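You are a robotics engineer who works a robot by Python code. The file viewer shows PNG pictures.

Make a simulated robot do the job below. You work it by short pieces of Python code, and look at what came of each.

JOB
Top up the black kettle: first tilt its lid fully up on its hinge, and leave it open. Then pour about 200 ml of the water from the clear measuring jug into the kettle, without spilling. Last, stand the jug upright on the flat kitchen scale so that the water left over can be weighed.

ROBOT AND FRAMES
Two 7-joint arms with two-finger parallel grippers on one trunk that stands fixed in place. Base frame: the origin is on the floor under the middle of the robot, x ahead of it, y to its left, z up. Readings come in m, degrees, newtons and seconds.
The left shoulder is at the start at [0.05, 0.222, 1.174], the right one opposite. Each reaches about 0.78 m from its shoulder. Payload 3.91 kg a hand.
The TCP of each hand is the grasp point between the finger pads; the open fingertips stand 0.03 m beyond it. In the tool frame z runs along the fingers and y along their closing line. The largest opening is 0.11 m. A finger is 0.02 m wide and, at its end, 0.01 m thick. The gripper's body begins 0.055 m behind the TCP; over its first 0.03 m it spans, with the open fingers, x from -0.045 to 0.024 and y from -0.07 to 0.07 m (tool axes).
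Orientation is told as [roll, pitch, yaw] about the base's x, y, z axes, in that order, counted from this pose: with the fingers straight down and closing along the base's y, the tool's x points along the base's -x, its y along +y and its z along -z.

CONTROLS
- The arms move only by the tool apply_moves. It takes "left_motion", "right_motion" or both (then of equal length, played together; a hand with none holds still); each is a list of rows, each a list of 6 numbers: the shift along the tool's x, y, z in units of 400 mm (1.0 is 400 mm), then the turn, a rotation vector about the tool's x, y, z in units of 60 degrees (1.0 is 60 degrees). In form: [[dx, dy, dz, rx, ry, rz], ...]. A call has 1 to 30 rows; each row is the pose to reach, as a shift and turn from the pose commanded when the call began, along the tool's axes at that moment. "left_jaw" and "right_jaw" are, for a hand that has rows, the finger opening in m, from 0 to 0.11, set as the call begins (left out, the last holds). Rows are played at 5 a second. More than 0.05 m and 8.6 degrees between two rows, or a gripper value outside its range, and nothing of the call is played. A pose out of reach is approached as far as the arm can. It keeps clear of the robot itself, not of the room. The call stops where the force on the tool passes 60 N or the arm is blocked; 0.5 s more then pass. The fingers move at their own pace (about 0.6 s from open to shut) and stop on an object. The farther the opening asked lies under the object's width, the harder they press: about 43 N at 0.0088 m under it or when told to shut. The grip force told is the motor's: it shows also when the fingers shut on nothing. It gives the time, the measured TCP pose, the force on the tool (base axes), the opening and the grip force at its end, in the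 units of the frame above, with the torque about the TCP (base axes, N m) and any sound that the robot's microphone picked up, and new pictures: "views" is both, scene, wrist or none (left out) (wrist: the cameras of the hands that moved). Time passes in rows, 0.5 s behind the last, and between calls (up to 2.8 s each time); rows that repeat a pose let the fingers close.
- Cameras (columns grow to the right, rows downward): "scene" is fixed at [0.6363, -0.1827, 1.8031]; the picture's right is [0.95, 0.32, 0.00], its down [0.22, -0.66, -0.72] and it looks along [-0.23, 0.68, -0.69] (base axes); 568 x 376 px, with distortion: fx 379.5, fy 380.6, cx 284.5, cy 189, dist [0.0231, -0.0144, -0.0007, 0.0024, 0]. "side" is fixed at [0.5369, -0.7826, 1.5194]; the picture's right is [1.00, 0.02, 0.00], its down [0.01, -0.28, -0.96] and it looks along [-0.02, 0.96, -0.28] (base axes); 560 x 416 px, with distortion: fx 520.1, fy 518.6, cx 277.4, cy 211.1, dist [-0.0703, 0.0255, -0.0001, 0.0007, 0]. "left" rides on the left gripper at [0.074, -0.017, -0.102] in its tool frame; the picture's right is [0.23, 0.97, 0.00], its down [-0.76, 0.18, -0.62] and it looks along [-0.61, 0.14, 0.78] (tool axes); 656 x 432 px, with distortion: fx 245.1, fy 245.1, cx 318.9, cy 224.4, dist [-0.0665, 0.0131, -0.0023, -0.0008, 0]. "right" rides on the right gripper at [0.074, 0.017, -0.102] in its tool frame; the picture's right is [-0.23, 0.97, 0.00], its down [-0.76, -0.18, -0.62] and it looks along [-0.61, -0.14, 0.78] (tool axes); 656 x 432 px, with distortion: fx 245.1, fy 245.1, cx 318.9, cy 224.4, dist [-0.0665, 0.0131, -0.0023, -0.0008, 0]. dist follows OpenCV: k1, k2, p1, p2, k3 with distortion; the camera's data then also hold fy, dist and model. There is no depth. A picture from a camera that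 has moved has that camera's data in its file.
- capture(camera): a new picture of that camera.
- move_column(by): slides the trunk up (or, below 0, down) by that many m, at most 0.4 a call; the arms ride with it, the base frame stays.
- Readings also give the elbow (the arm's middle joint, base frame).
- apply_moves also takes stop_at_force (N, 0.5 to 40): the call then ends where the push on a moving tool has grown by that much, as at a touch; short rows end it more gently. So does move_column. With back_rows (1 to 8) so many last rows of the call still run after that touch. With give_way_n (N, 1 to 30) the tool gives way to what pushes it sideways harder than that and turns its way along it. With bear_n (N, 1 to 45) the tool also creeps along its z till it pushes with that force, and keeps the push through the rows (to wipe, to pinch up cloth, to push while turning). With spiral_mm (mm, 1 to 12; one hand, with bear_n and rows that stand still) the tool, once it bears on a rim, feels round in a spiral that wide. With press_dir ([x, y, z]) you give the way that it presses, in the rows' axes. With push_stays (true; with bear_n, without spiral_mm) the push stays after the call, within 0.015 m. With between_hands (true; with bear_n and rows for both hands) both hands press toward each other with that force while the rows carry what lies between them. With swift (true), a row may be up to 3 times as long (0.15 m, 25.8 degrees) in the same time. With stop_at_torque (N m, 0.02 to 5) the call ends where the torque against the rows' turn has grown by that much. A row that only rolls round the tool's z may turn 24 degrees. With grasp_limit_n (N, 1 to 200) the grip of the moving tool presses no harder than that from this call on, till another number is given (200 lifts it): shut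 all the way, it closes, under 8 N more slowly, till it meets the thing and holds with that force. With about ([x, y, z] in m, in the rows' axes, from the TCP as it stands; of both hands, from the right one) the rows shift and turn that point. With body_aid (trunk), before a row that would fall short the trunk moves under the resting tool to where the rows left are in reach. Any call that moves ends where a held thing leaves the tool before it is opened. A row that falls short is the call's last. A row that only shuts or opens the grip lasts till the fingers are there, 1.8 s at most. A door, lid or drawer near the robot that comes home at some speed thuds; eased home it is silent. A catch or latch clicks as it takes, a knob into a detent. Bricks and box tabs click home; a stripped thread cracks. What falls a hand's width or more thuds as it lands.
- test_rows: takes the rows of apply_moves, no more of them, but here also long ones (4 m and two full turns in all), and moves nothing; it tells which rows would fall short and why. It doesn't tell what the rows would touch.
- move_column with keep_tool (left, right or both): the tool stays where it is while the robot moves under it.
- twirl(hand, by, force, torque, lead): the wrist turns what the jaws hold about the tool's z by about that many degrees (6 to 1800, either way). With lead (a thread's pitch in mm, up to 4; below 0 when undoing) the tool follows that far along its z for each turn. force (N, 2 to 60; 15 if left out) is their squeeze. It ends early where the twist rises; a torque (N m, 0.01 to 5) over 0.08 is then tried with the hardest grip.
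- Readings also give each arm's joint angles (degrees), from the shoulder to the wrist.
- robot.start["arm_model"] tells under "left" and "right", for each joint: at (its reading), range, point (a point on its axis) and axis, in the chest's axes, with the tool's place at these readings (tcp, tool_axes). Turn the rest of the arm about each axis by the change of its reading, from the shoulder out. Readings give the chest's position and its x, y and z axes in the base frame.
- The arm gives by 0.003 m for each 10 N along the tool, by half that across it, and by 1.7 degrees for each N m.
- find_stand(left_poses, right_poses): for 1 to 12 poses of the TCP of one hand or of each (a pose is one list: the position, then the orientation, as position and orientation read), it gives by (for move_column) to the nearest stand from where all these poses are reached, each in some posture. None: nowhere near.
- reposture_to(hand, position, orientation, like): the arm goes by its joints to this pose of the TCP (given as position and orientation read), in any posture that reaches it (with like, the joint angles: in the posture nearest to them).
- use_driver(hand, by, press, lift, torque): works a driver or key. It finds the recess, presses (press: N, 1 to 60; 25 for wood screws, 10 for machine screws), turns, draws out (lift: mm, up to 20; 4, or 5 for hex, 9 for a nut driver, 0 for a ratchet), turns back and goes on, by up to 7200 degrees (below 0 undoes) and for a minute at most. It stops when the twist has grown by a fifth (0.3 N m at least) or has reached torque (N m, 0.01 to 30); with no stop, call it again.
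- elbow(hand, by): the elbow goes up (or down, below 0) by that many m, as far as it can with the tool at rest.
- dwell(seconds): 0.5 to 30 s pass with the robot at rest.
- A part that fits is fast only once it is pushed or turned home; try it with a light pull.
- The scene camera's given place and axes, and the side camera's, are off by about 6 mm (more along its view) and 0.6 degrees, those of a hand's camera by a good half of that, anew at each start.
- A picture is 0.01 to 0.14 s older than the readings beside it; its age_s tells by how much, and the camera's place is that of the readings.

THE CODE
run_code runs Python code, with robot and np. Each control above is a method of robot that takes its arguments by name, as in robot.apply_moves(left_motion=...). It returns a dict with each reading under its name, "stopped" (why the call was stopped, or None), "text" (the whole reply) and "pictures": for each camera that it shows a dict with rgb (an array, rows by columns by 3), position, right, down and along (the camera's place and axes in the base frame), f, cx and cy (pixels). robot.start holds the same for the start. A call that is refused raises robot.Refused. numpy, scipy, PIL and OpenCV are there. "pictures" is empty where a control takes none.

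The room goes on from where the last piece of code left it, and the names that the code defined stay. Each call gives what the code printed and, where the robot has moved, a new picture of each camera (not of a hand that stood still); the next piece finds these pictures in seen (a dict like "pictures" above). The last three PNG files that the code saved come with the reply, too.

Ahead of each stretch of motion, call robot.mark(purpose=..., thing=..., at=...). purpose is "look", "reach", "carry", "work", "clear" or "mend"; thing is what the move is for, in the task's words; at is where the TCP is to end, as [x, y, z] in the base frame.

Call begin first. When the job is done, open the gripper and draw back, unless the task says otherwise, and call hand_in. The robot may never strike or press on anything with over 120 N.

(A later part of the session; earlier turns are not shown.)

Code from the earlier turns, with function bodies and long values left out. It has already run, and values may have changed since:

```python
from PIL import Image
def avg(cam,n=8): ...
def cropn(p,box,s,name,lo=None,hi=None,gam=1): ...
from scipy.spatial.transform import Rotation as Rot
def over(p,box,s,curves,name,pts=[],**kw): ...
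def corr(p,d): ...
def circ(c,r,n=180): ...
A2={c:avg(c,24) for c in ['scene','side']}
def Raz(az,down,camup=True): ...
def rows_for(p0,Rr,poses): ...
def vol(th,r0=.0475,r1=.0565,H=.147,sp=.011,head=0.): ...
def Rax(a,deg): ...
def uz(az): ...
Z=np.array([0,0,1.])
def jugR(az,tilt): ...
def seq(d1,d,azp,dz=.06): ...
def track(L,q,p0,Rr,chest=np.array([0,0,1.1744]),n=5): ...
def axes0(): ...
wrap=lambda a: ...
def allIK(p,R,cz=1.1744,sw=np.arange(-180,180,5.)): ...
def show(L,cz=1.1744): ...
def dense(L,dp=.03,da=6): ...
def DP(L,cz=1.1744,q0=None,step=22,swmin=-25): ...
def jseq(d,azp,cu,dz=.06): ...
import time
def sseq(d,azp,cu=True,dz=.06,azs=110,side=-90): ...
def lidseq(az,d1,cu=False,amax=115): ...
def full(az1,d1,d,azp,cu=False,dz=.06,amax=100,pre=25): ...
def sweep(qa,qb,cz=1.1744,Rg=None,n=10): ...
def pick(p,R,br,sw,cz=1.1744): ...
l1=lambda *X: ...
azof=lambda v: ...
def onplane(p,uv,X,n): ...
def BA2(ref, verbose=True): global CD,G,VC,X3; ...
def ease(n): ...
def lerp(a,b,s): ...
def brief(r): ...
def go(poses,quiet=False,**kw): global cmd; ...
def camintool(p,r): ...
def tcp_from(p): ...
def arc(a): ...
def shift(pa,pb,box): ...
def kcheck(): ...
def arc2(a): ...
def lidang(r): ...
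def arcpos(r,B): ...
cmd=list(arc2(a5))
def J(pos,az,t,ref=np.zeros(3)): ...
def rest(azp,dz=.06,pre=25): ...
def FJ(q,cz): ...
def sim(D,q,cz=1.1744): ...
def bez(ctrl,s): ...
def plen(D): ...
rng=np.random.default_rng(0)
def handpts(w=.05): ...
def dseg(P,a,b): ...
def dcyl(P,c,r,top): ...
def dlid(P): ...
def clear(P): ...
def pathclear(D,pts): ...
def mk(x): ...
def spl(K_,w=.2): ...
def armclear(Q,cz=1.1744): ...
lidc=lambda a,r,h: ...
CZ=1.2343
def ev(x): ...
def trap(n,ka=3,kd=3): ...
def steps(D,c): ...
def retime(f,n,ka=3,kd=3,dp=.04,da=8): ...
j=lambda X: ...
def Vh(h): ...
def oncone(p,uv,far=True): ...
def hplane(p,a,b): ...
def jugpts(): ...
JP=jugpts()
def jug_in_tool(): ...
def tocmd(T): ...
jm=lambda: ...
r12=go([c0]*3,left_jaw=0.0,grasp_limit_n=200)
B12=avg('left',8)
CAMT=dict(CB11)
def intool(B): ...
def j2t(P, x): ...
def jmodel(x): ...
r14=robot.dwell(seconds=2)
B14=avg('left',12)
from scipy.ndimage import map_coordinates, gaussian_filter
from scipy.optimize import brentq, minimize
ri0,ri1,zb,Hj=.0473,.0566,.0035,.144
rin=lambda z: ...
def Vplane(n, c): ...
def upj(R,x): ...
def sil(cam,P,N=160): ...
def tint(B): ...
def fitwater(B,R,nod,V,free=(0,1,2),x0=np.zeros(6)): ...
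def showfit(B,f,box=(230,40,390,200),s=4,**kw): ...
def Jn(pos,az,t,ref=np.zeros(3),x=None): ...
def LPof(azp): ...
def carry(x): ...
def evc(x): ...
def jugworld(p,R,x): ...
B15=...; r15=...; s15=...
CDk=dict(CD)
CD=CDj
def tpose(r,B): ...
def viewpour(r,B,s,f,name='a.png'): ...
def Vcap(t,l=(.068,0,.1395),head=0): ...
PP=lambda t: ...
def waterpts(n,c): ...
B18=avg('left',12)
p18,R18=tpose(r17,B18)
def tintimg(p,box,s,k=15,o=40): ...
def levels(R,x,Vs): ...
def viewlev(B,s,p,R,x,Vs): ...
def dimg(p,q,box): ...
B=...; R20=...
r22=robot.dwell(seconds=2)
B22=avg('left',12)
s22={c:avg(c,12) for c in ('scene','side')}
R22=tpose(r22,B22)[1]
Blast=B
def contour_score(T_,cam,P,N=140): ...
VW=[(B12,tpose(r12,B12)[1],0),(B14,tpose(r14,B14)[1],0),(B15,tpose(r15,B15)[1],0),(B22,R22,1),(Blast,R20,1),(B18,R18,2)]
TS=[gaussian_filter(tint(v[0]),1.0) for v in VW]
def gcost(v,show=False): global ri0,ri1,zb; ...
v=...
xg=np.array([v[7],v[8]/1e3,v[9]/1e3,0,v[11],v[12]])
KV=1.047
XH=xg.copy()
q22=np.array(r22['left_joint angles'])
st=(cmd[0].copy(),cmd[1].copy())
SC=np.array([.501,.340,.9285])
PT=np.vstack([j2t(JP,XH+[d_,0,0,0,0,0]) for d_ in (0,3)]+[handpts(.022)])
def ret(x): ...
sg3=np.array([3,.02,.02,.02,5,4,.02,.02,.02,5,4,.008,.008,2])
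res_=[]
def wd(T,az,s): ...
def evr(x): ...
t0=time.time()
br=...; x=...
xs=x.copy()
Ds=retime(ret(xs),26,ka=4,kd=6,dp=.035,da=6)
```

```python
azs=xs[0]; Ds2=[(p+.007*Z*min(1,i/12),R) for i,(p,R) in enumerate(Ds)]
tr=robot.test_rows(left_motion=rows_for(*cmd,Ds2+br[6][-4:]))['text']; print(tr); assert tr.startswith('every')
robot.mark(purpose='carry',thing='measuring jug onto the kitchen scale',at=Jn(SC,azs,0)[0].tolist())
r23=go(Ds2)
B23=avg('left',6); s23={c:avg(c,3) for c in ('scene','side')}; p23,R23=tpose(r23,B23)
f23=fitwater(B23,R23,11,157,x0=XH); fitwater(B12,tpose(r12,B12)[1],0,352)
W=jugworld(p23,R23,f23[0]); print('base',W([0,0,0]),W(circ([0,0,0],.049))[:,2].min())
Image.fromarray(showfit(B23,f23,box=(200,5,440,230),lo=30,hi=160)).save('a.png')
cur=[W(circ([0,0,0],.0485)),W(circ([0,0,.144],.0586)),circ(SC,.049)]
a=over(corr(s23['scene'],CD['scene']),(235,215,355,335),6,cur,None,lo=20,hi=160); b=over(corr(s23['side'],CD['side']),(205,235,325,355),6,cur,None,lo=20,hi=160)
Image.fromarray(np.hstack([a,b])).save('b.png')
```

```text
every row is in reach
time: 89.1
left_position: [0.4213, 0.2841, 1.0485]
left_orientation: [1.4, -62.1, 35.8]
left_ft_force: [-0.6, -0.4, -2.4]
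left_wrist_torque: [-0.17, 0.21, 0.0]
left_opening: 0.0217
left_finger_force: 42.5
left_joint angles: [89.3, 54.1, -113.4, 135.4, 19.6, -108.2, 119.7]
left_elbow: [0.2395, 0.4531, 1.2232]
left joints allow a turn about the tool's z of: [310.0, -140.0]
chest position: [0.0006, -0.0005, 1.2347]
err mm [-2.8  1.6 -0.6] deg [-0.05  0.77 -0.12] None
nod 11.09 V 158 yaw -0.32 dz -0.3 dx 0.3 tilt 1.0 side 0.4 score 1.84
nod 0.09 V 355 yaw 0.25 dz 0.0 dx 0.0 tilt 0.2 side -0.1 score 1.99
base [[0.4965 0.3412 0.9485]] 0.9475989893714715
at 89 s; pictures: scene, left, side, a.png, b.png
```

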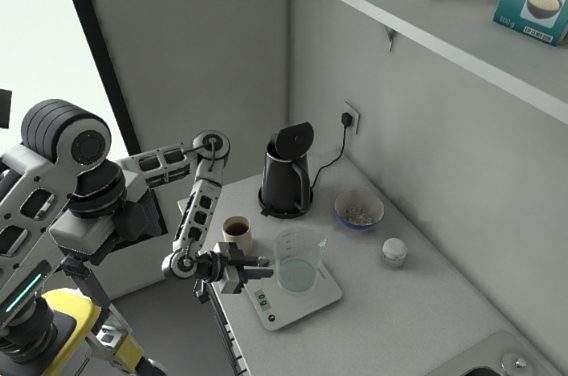

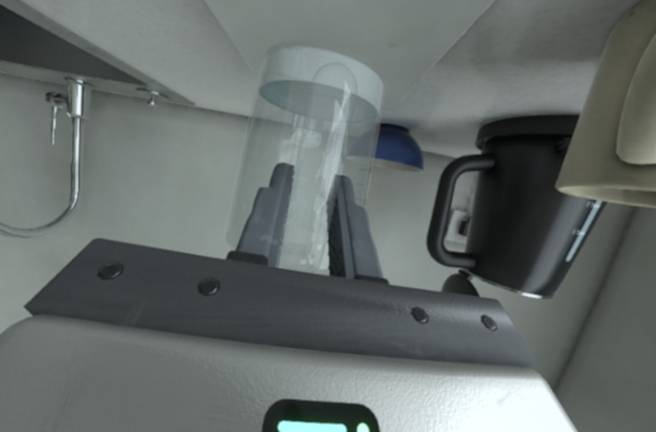

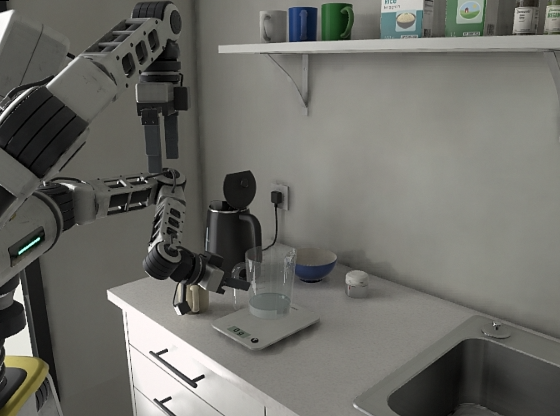

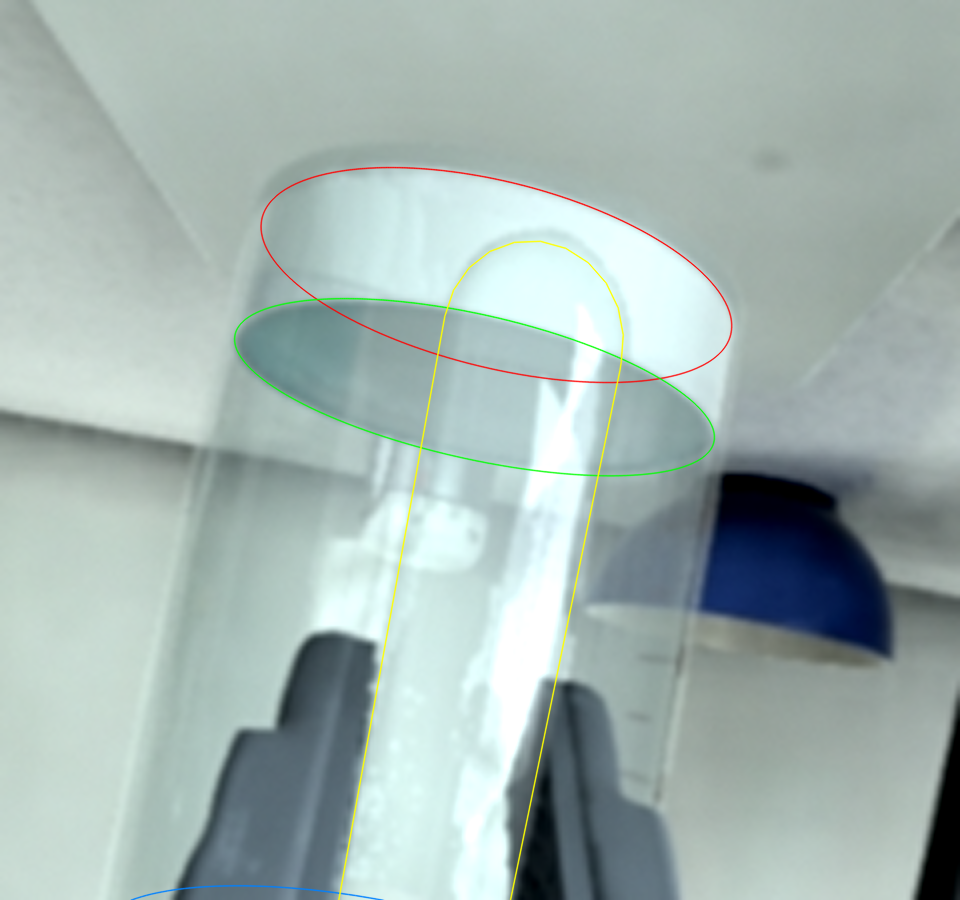

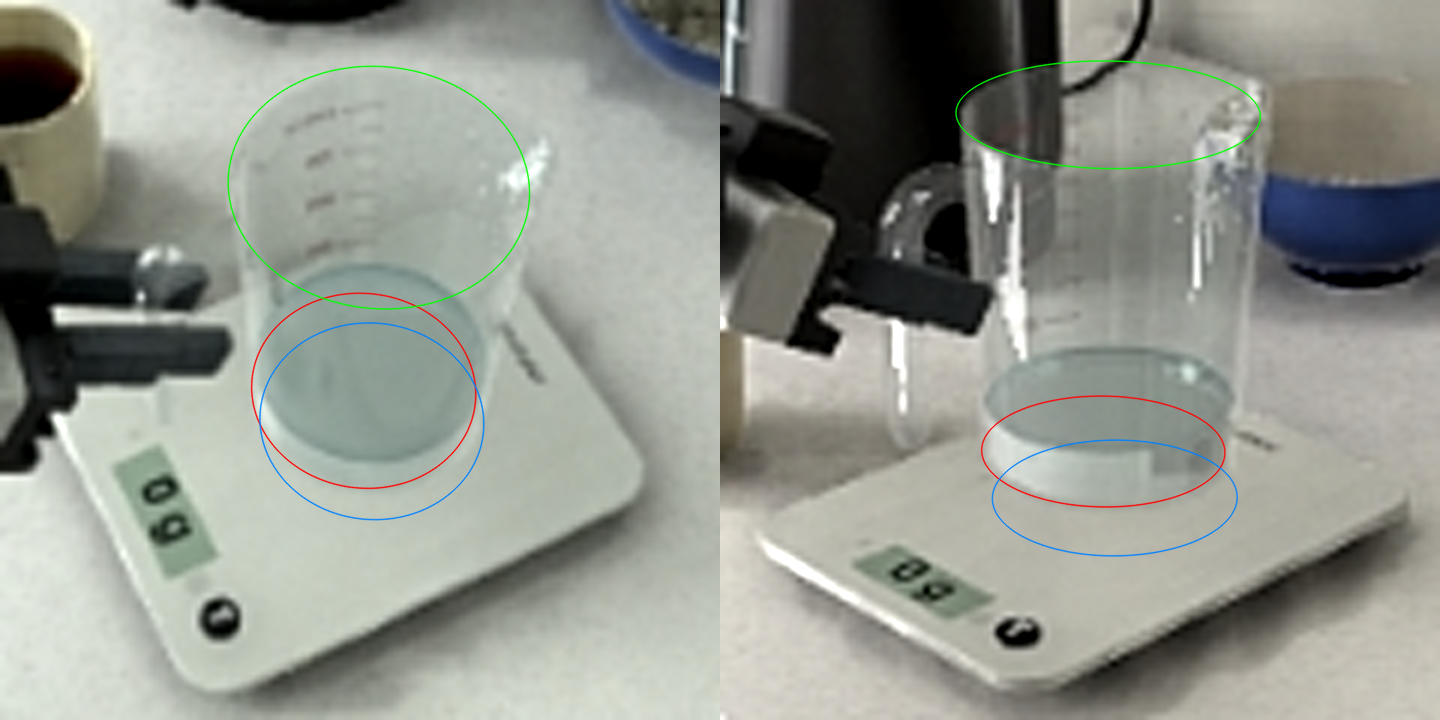

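```python
c0=tuple(cmd); ax_=(W([0,0,1])-W([0,0,0]))[0]; rv=np.cross(ax_,Z); print(np.degrees(rv))
ds=[.002,.006,.010,.0135,.016]+list(np.arange(.0175,.029,.0015))
Dd=[(c0[0]-d*Z+min(1,d/.012)*np.array([.002,-.001,0]),Rot.from_rotvec(rv*min(1,d/.012)).as_matrix()@c0[1]) for d in ds]
r24=go(Dd,stop_at_force=2.5)
B24=avg('left',4); s24={c:avg(c,3) for c in ('scene','side')}; p24,R24=tpose(r24,B24)
f24=fitwater(B24,R24,11,157,x0=XH); W=jugworld(p24,R24,f24[0]); print('base',W([0,0,0]))
a=cropn(s24['scene'],(235,215,355,335),6,None,lo=20,hi=160); b=cropn(s24['side'],(205,235,325,355),6,None,lo=20,hi=160)
Image.fromarray(np.hstack([a,b])).save('b.png')
```

```text
[ 0.2333 -1.0397  0.    ]
time: 91.7
left_position: [0.4226, 0.2829, 1.0282]
left_orientation: [0.5, -63.4, 36.6]
left_ft_force: [-0.1, -0.1, -1.9]
left_wrist_torque: [-0.16, 0.18, 0.0]
left_opening: 0.0217
left_finger_force: 43.2
left_joint angles: [85.9, 52.6, -115.2, 133.2, 15.1, -107.9, 122.0]
left_elbow: [0.2448, 0.4499, 1.2127]
left joints allow a turn about the tool's z of: [310.0, -140.0]
chest position: [0.0003, -0.0005, 1.2347]
stopped in row 10 (left hand): the force on the tool changed by as much as was asked; the commanded pose now lies on the row's line, as far along as the tool got
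err mm [-3.5  1.4  7.1] deg [ 0.15  0.52 -0.12] stopped in row 10 (left hand): the force on the tool changed by as much as was asked; the commanded pose now lies on the row's line, as far along as the tool got
nod 11.15 V 160 yaw -0.19 dz -0.3 dx 0.3 tilt -0.3 side 0.0 score 1.70
base [[0.4993 0.3401 0.9309]]
at 92 s; pictures: scene, left, side, b.png
```

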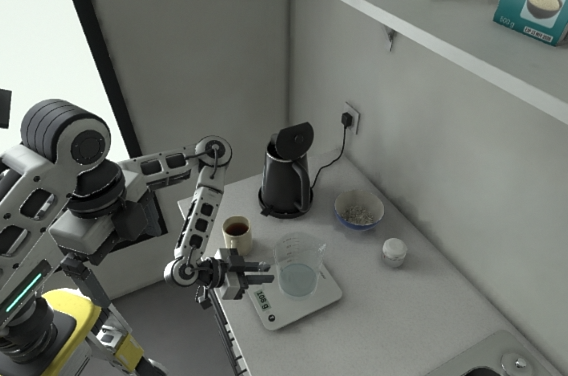

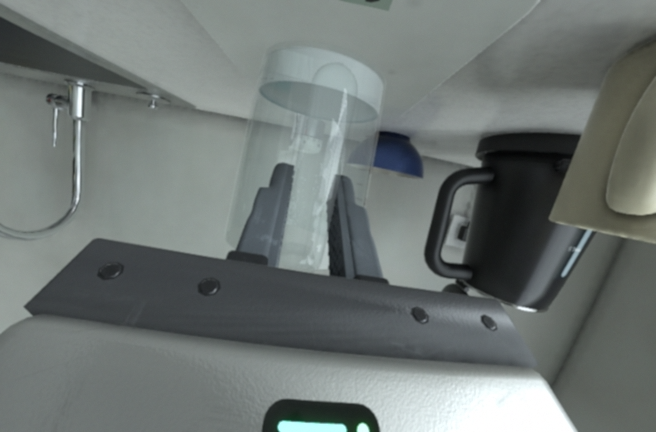

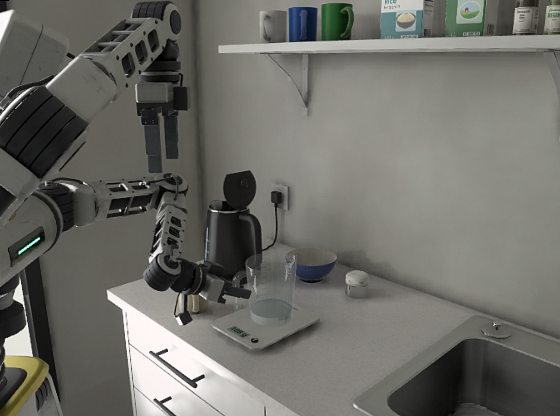

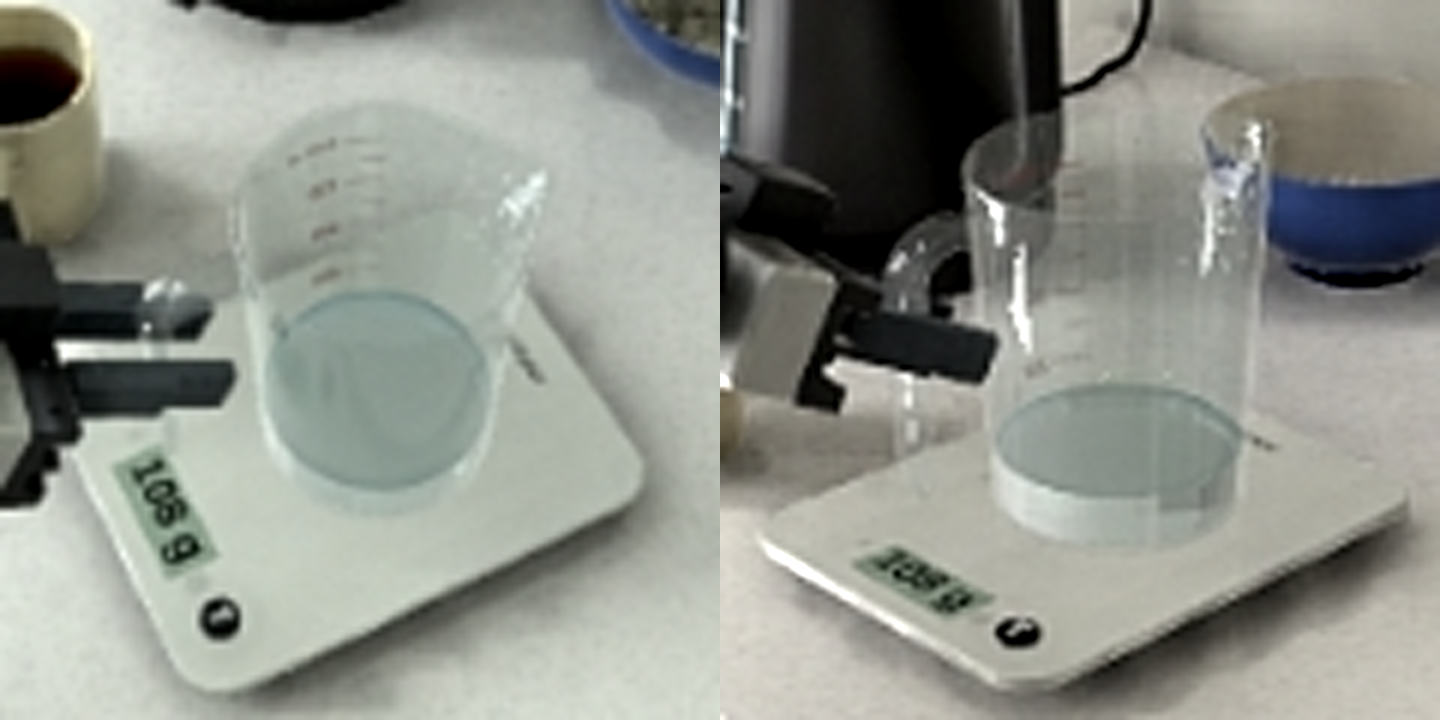

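```python
c0=(cmd[0]-.0005*Z,cmd[1].copy())
def wd2(s,b,u,t,side): return (c0[0]-b*(1-(1-s)**1.5)*uz(azs)+u*s*Z+side*s**3*uz(azs-90),Rax(uz(azs+90),t*s)@c0[1])
Wj=W; jb=W([0,0,0])[0]; ha,hb_,hc_=W([-.09,0,.03])[0],W([-.095,0,.132])[0],W([-.058,0,.134])[0]
fp=np.vstack([handpts(.06),[[x,y,z] for x in(-.01,.01) for y in(-.03,.03) for z in np.linspace(-.05,.03,9)],[[-.045,0,-.055]]])
def jclear(D): return min(min(dcyl(p+fp@R.T,jb,np.interp((p+fp@R.T)[:,2]-jb[2],[0,.144],[.049,.0586]),jb[2]+.144).min(),dseg(p+fp@R.T,ha,hb_).min()-.011,dseg(p+fp@R.T,hb_,hc_).min()-.011) for p,R in D)
ok=None
for prm in [(.06,.15,35,0),(.05,.15,35,0),(.05,.14,42,0),(.04,.13,35,0),(.03,.12,30,0)]:
    Dw=[c0,c0,c0]+[wd2(s,*prm) for s in trap(10,3,3)]
    tr=robot.test_rows(left_motion=rows_for(*cmd,Dw))['text']; print(prm,tr[:90],round(jclear(Dw),3),round(jclear(Dw[-1:]),3),pathclear(Dw,fp)['mug'],np.round(steps(Dw,cmd),3))
    if ok is None and tr.startswith('every') and jclear(Dw)>.008 and pathclear(Dw,fp)['mug']>.025: ok=Dw
if ok:
    robot.mark(purpose='clear',thing='measuring jug',at=ok[-1][0].tolist())
    r25=go(ok,left_jaw=0.06)
    s25=kcheck()
    a=over(corr(s25['scene'],CDk['scene']),(205,110,425,335),3.2,[lidc(80,.058,.001)],None,lo=10,hi=170); b=over(corr(s25['side'],CDk['side']),(165,135,385,360),3.2,[lidc(80,.058,.001)],None,lo=10,hi=170)
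    Image.fromarray(np.hstack([a,b])).save('a.png')
    Rr_=avg('right',4); Image.fromarray(np.hstack([cropn(s25['scene'],(245,280,285,325),12,None),cropn(Rr_,(412,78,457,123),12,None)])).save('b.png')
    for n_,bx in dict(bowl=(330,186,388,234),timer=(378,235,410,270),lid=(285,118,318,155),scale=(260,308,345,333)).items(): print(n_,shift(s15['scene'] if n_=='lid' else A2['scene'],s25['scene'],bx))
    print('mug',shift(A2['side'],s25['side'],(172,275,212,318)))
```

```text
code65:3: RuntimeWarning: invalid value encountered in scalar power
  def wd2(s,b,u,t,side): return (c0[0]-b*(1-(1-s)**1.5)*uz(azs)+u*s*Z+side*s**3*uz(azs-90),Rax(uz(azs+90),t*s)@c0[1])
Traceback (most recent call last):
  File "code65", line 10, in <module>
    tr=robot.test_rows(left_motion=rows_for(*cmd,Dw))['text']; print(prm,tr[:90],round(jclear(Dw),3),round(jclear(Dw[-1:]),3),pathclear(Dw,fp)['mug'],np.round(steps(Dw,cmd),3))
       ~~~~~~~~~~~~~~~^^^^^^^^^^^^^^^^^^^^^^^^^^^^^^^
Refused: NaN is not a number from -3.75 to 3.75
at 92 s; pictures: none, as the robot has not moved
```

```python
ok=None
for prm in [(.06,.15,35,0),(.05,.15,35,0),(.05,.14,42,0),(.04,.13,35,0),(.03,.12,30,0)]:
    Dw=[c0,c0,c0]+[wd2(s,*prm) for s in np.clip(trap(10,3,3),0,1)]
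    tr=robot.test_rows(left_motion=rows_for(*cmd,Dw))['text']; print(prm,tr[:90],round(jclear(Dw),3),round(jclear(Dw[-1:]),3),pathclear(Dw,fp)['mug'],np.round(steps(Dw,cmd),3))
    if ok is None and tr.startswith('every') and jclear(Dw)>.008 and pathclear(Dw,fp)['mug']>.025: ok=Dw
if ok:
    robot.mark(purpose='clear',thing='measuring jug',at=ok[-1][0].tolist())
    r25=go(ok,left_jaw=0.06)
    s25={c:avg(c,4) for c in ('scene','side')}
    a=over(corr(s25['scene'],CDk['scene']),(205,110,425,335),3.2,[lidc(80,.058,.001)],None,lo=10,hi=170); b=over(corr(s25['side'],CDk['side']),(165,135,385,360),3.2,[lidc(80,.058,.001)],None,lo=10,hi=170)
    Image.fromarray(np.hstack([a,b])).save('a.png')
    Rr_=avg('right',4); Image.fromarray(np.hstack([cropn(s25['scene'],(245,280,285,325),12,None),cropn(Rr_,(412,78,457,123),12,None),cropn(s25['side'],(218,310,263,355),12,None)])).save('b.png')
    for n_,bx in dict(bowl=(330,186,388,234),timer=(378,235,410,270),lid=(285,118,318,155),scale=(260,308,345,333),kettle=(270,160,316,215)).items(): print(n_,shift(s15['scene'] if n_=='lid' else A2['scene'],s25['scene'],bx))
    print('mug',shift(A2['side'],s25['side'],(172,285,212,318)))
```

```text
(0.06, 0.15, 35, 0) every row is in reach 0.016 0.093 0.041 [0.023 4.73 ]
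(0.05, 0.15, 35, 0) every row is in reach 0.016 0.089 0.041 [0.022 4.73 ]
(0.05, 0.14, 42, 0) every row is in reach 0.016 0.08 0.041 [0.021 5.676]
(0.04, 0.13, 35, 0) every row is in reach 0.016 0.067 0.041 [0.019 4.73 ]
(0.03, 0.12, 30, 0) every row is in reach 0.016 0.055 0.041 [0.017 4.054]
time: 95.6
left_position: [0.3731, 0.246, 1.1769]
left_orientation: [0.4, -28.6, 36.4]
left_ft_force: [0.5, -1.2, 0.3]
left_wrist_torque: [0.01, -0.02, -0.01]
left_opening: 0.0596
left_finger_force: 0.1
left_joint angles: [113.1, 57.6, -89.6, 131.8, 85.2, -106.4, 106.4]
left_elbow: [0.2117, 0.4648, 1.3022]
left joints allow a turn about the tool's z of: [280.0, -60.0]
chest position: [-0.0008, -0.001, 1.2352]
err mm [-1.4 -1.  -0.8] deg [ 0.13 -0.15 -0.28] None
bowl [ 0.1516 -0.0217]
timer [-0.0754  0.0421]
lid [-0.0228 -0.0168]
scale [-0.0253  0.0189]
kettle [ 0.0682 -0.0147]
mug [-0.0257 -0.0012]
at 96 s; pictures: scene, left, side, a.png, b.png
```

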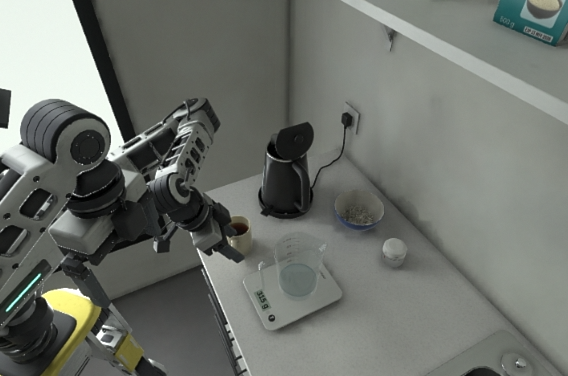

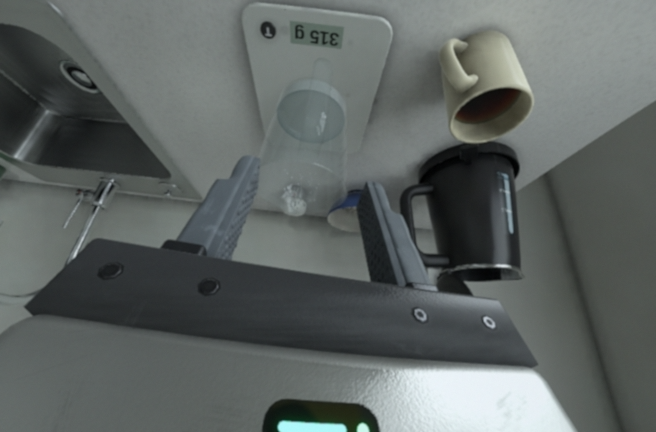

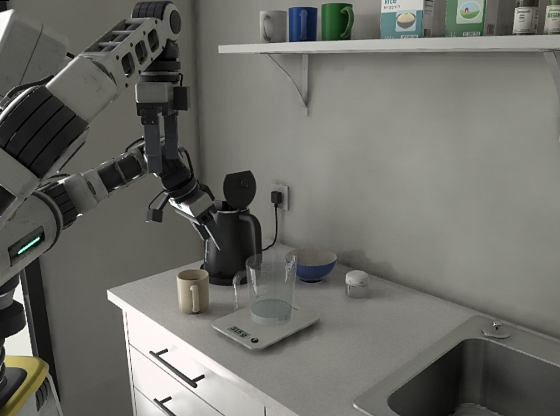

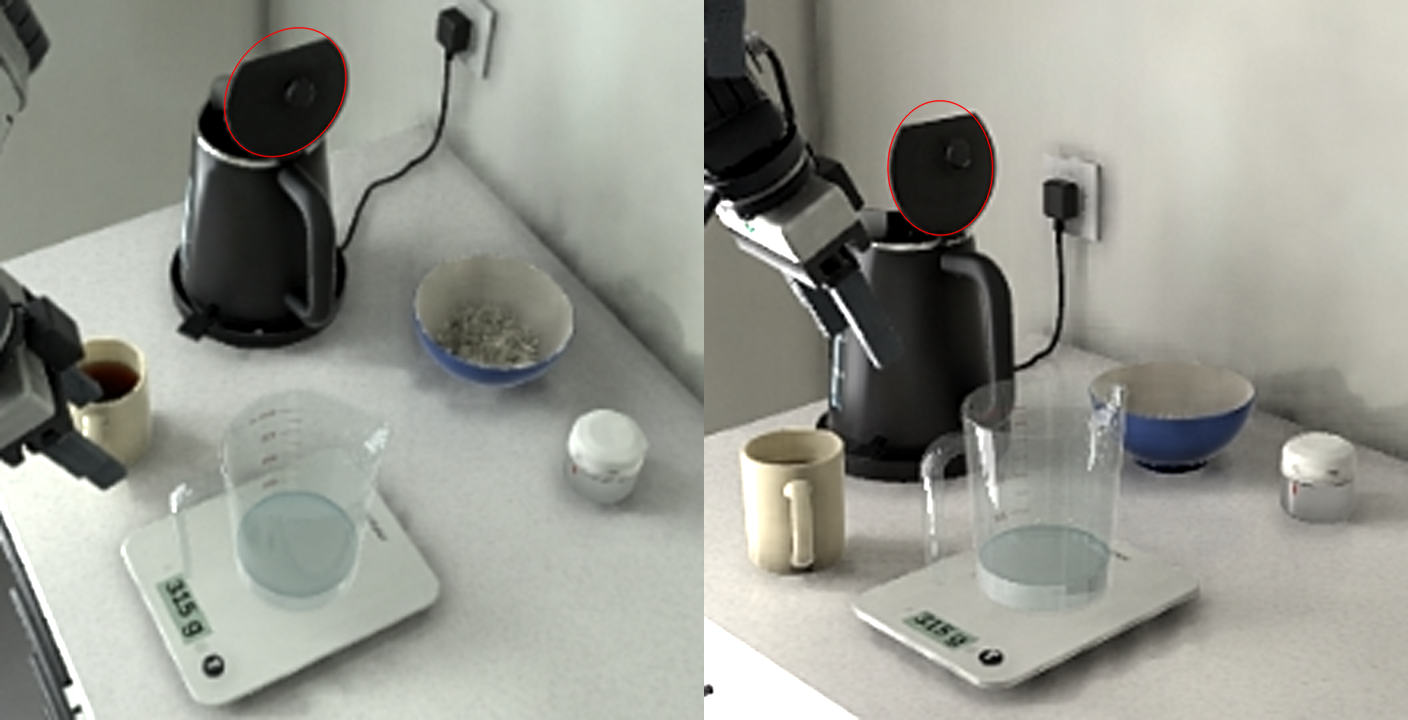

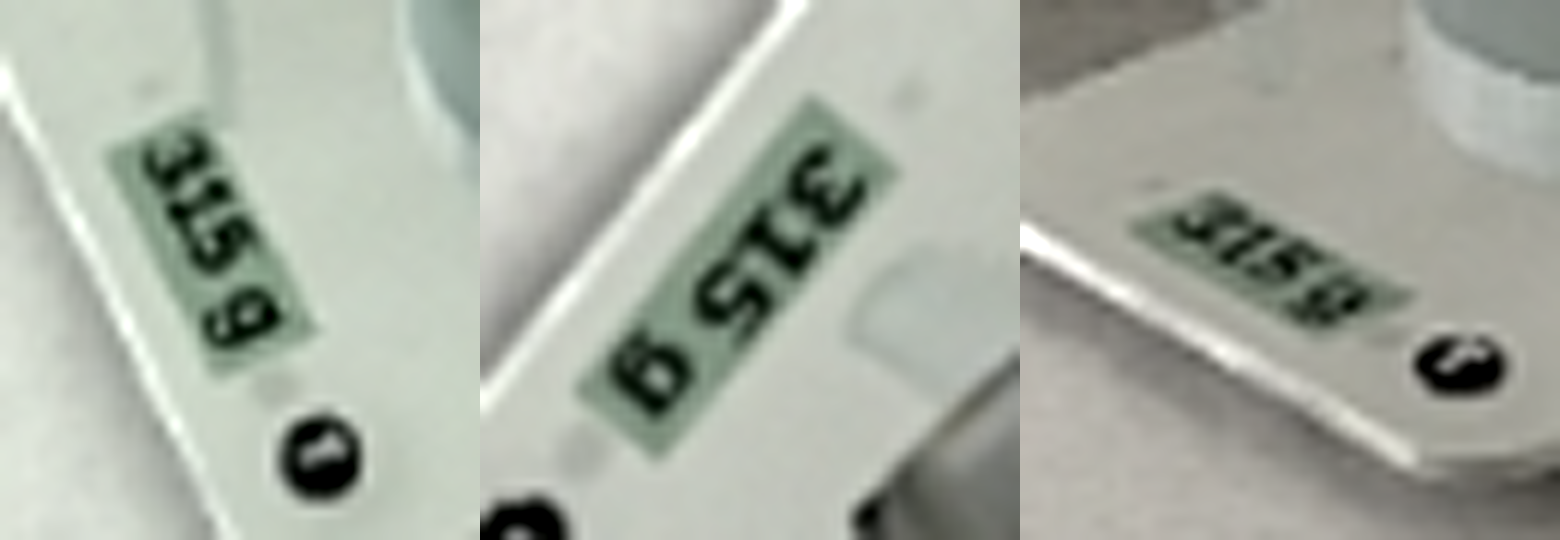

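Request:
hand_in()

```text
Handed in.
```

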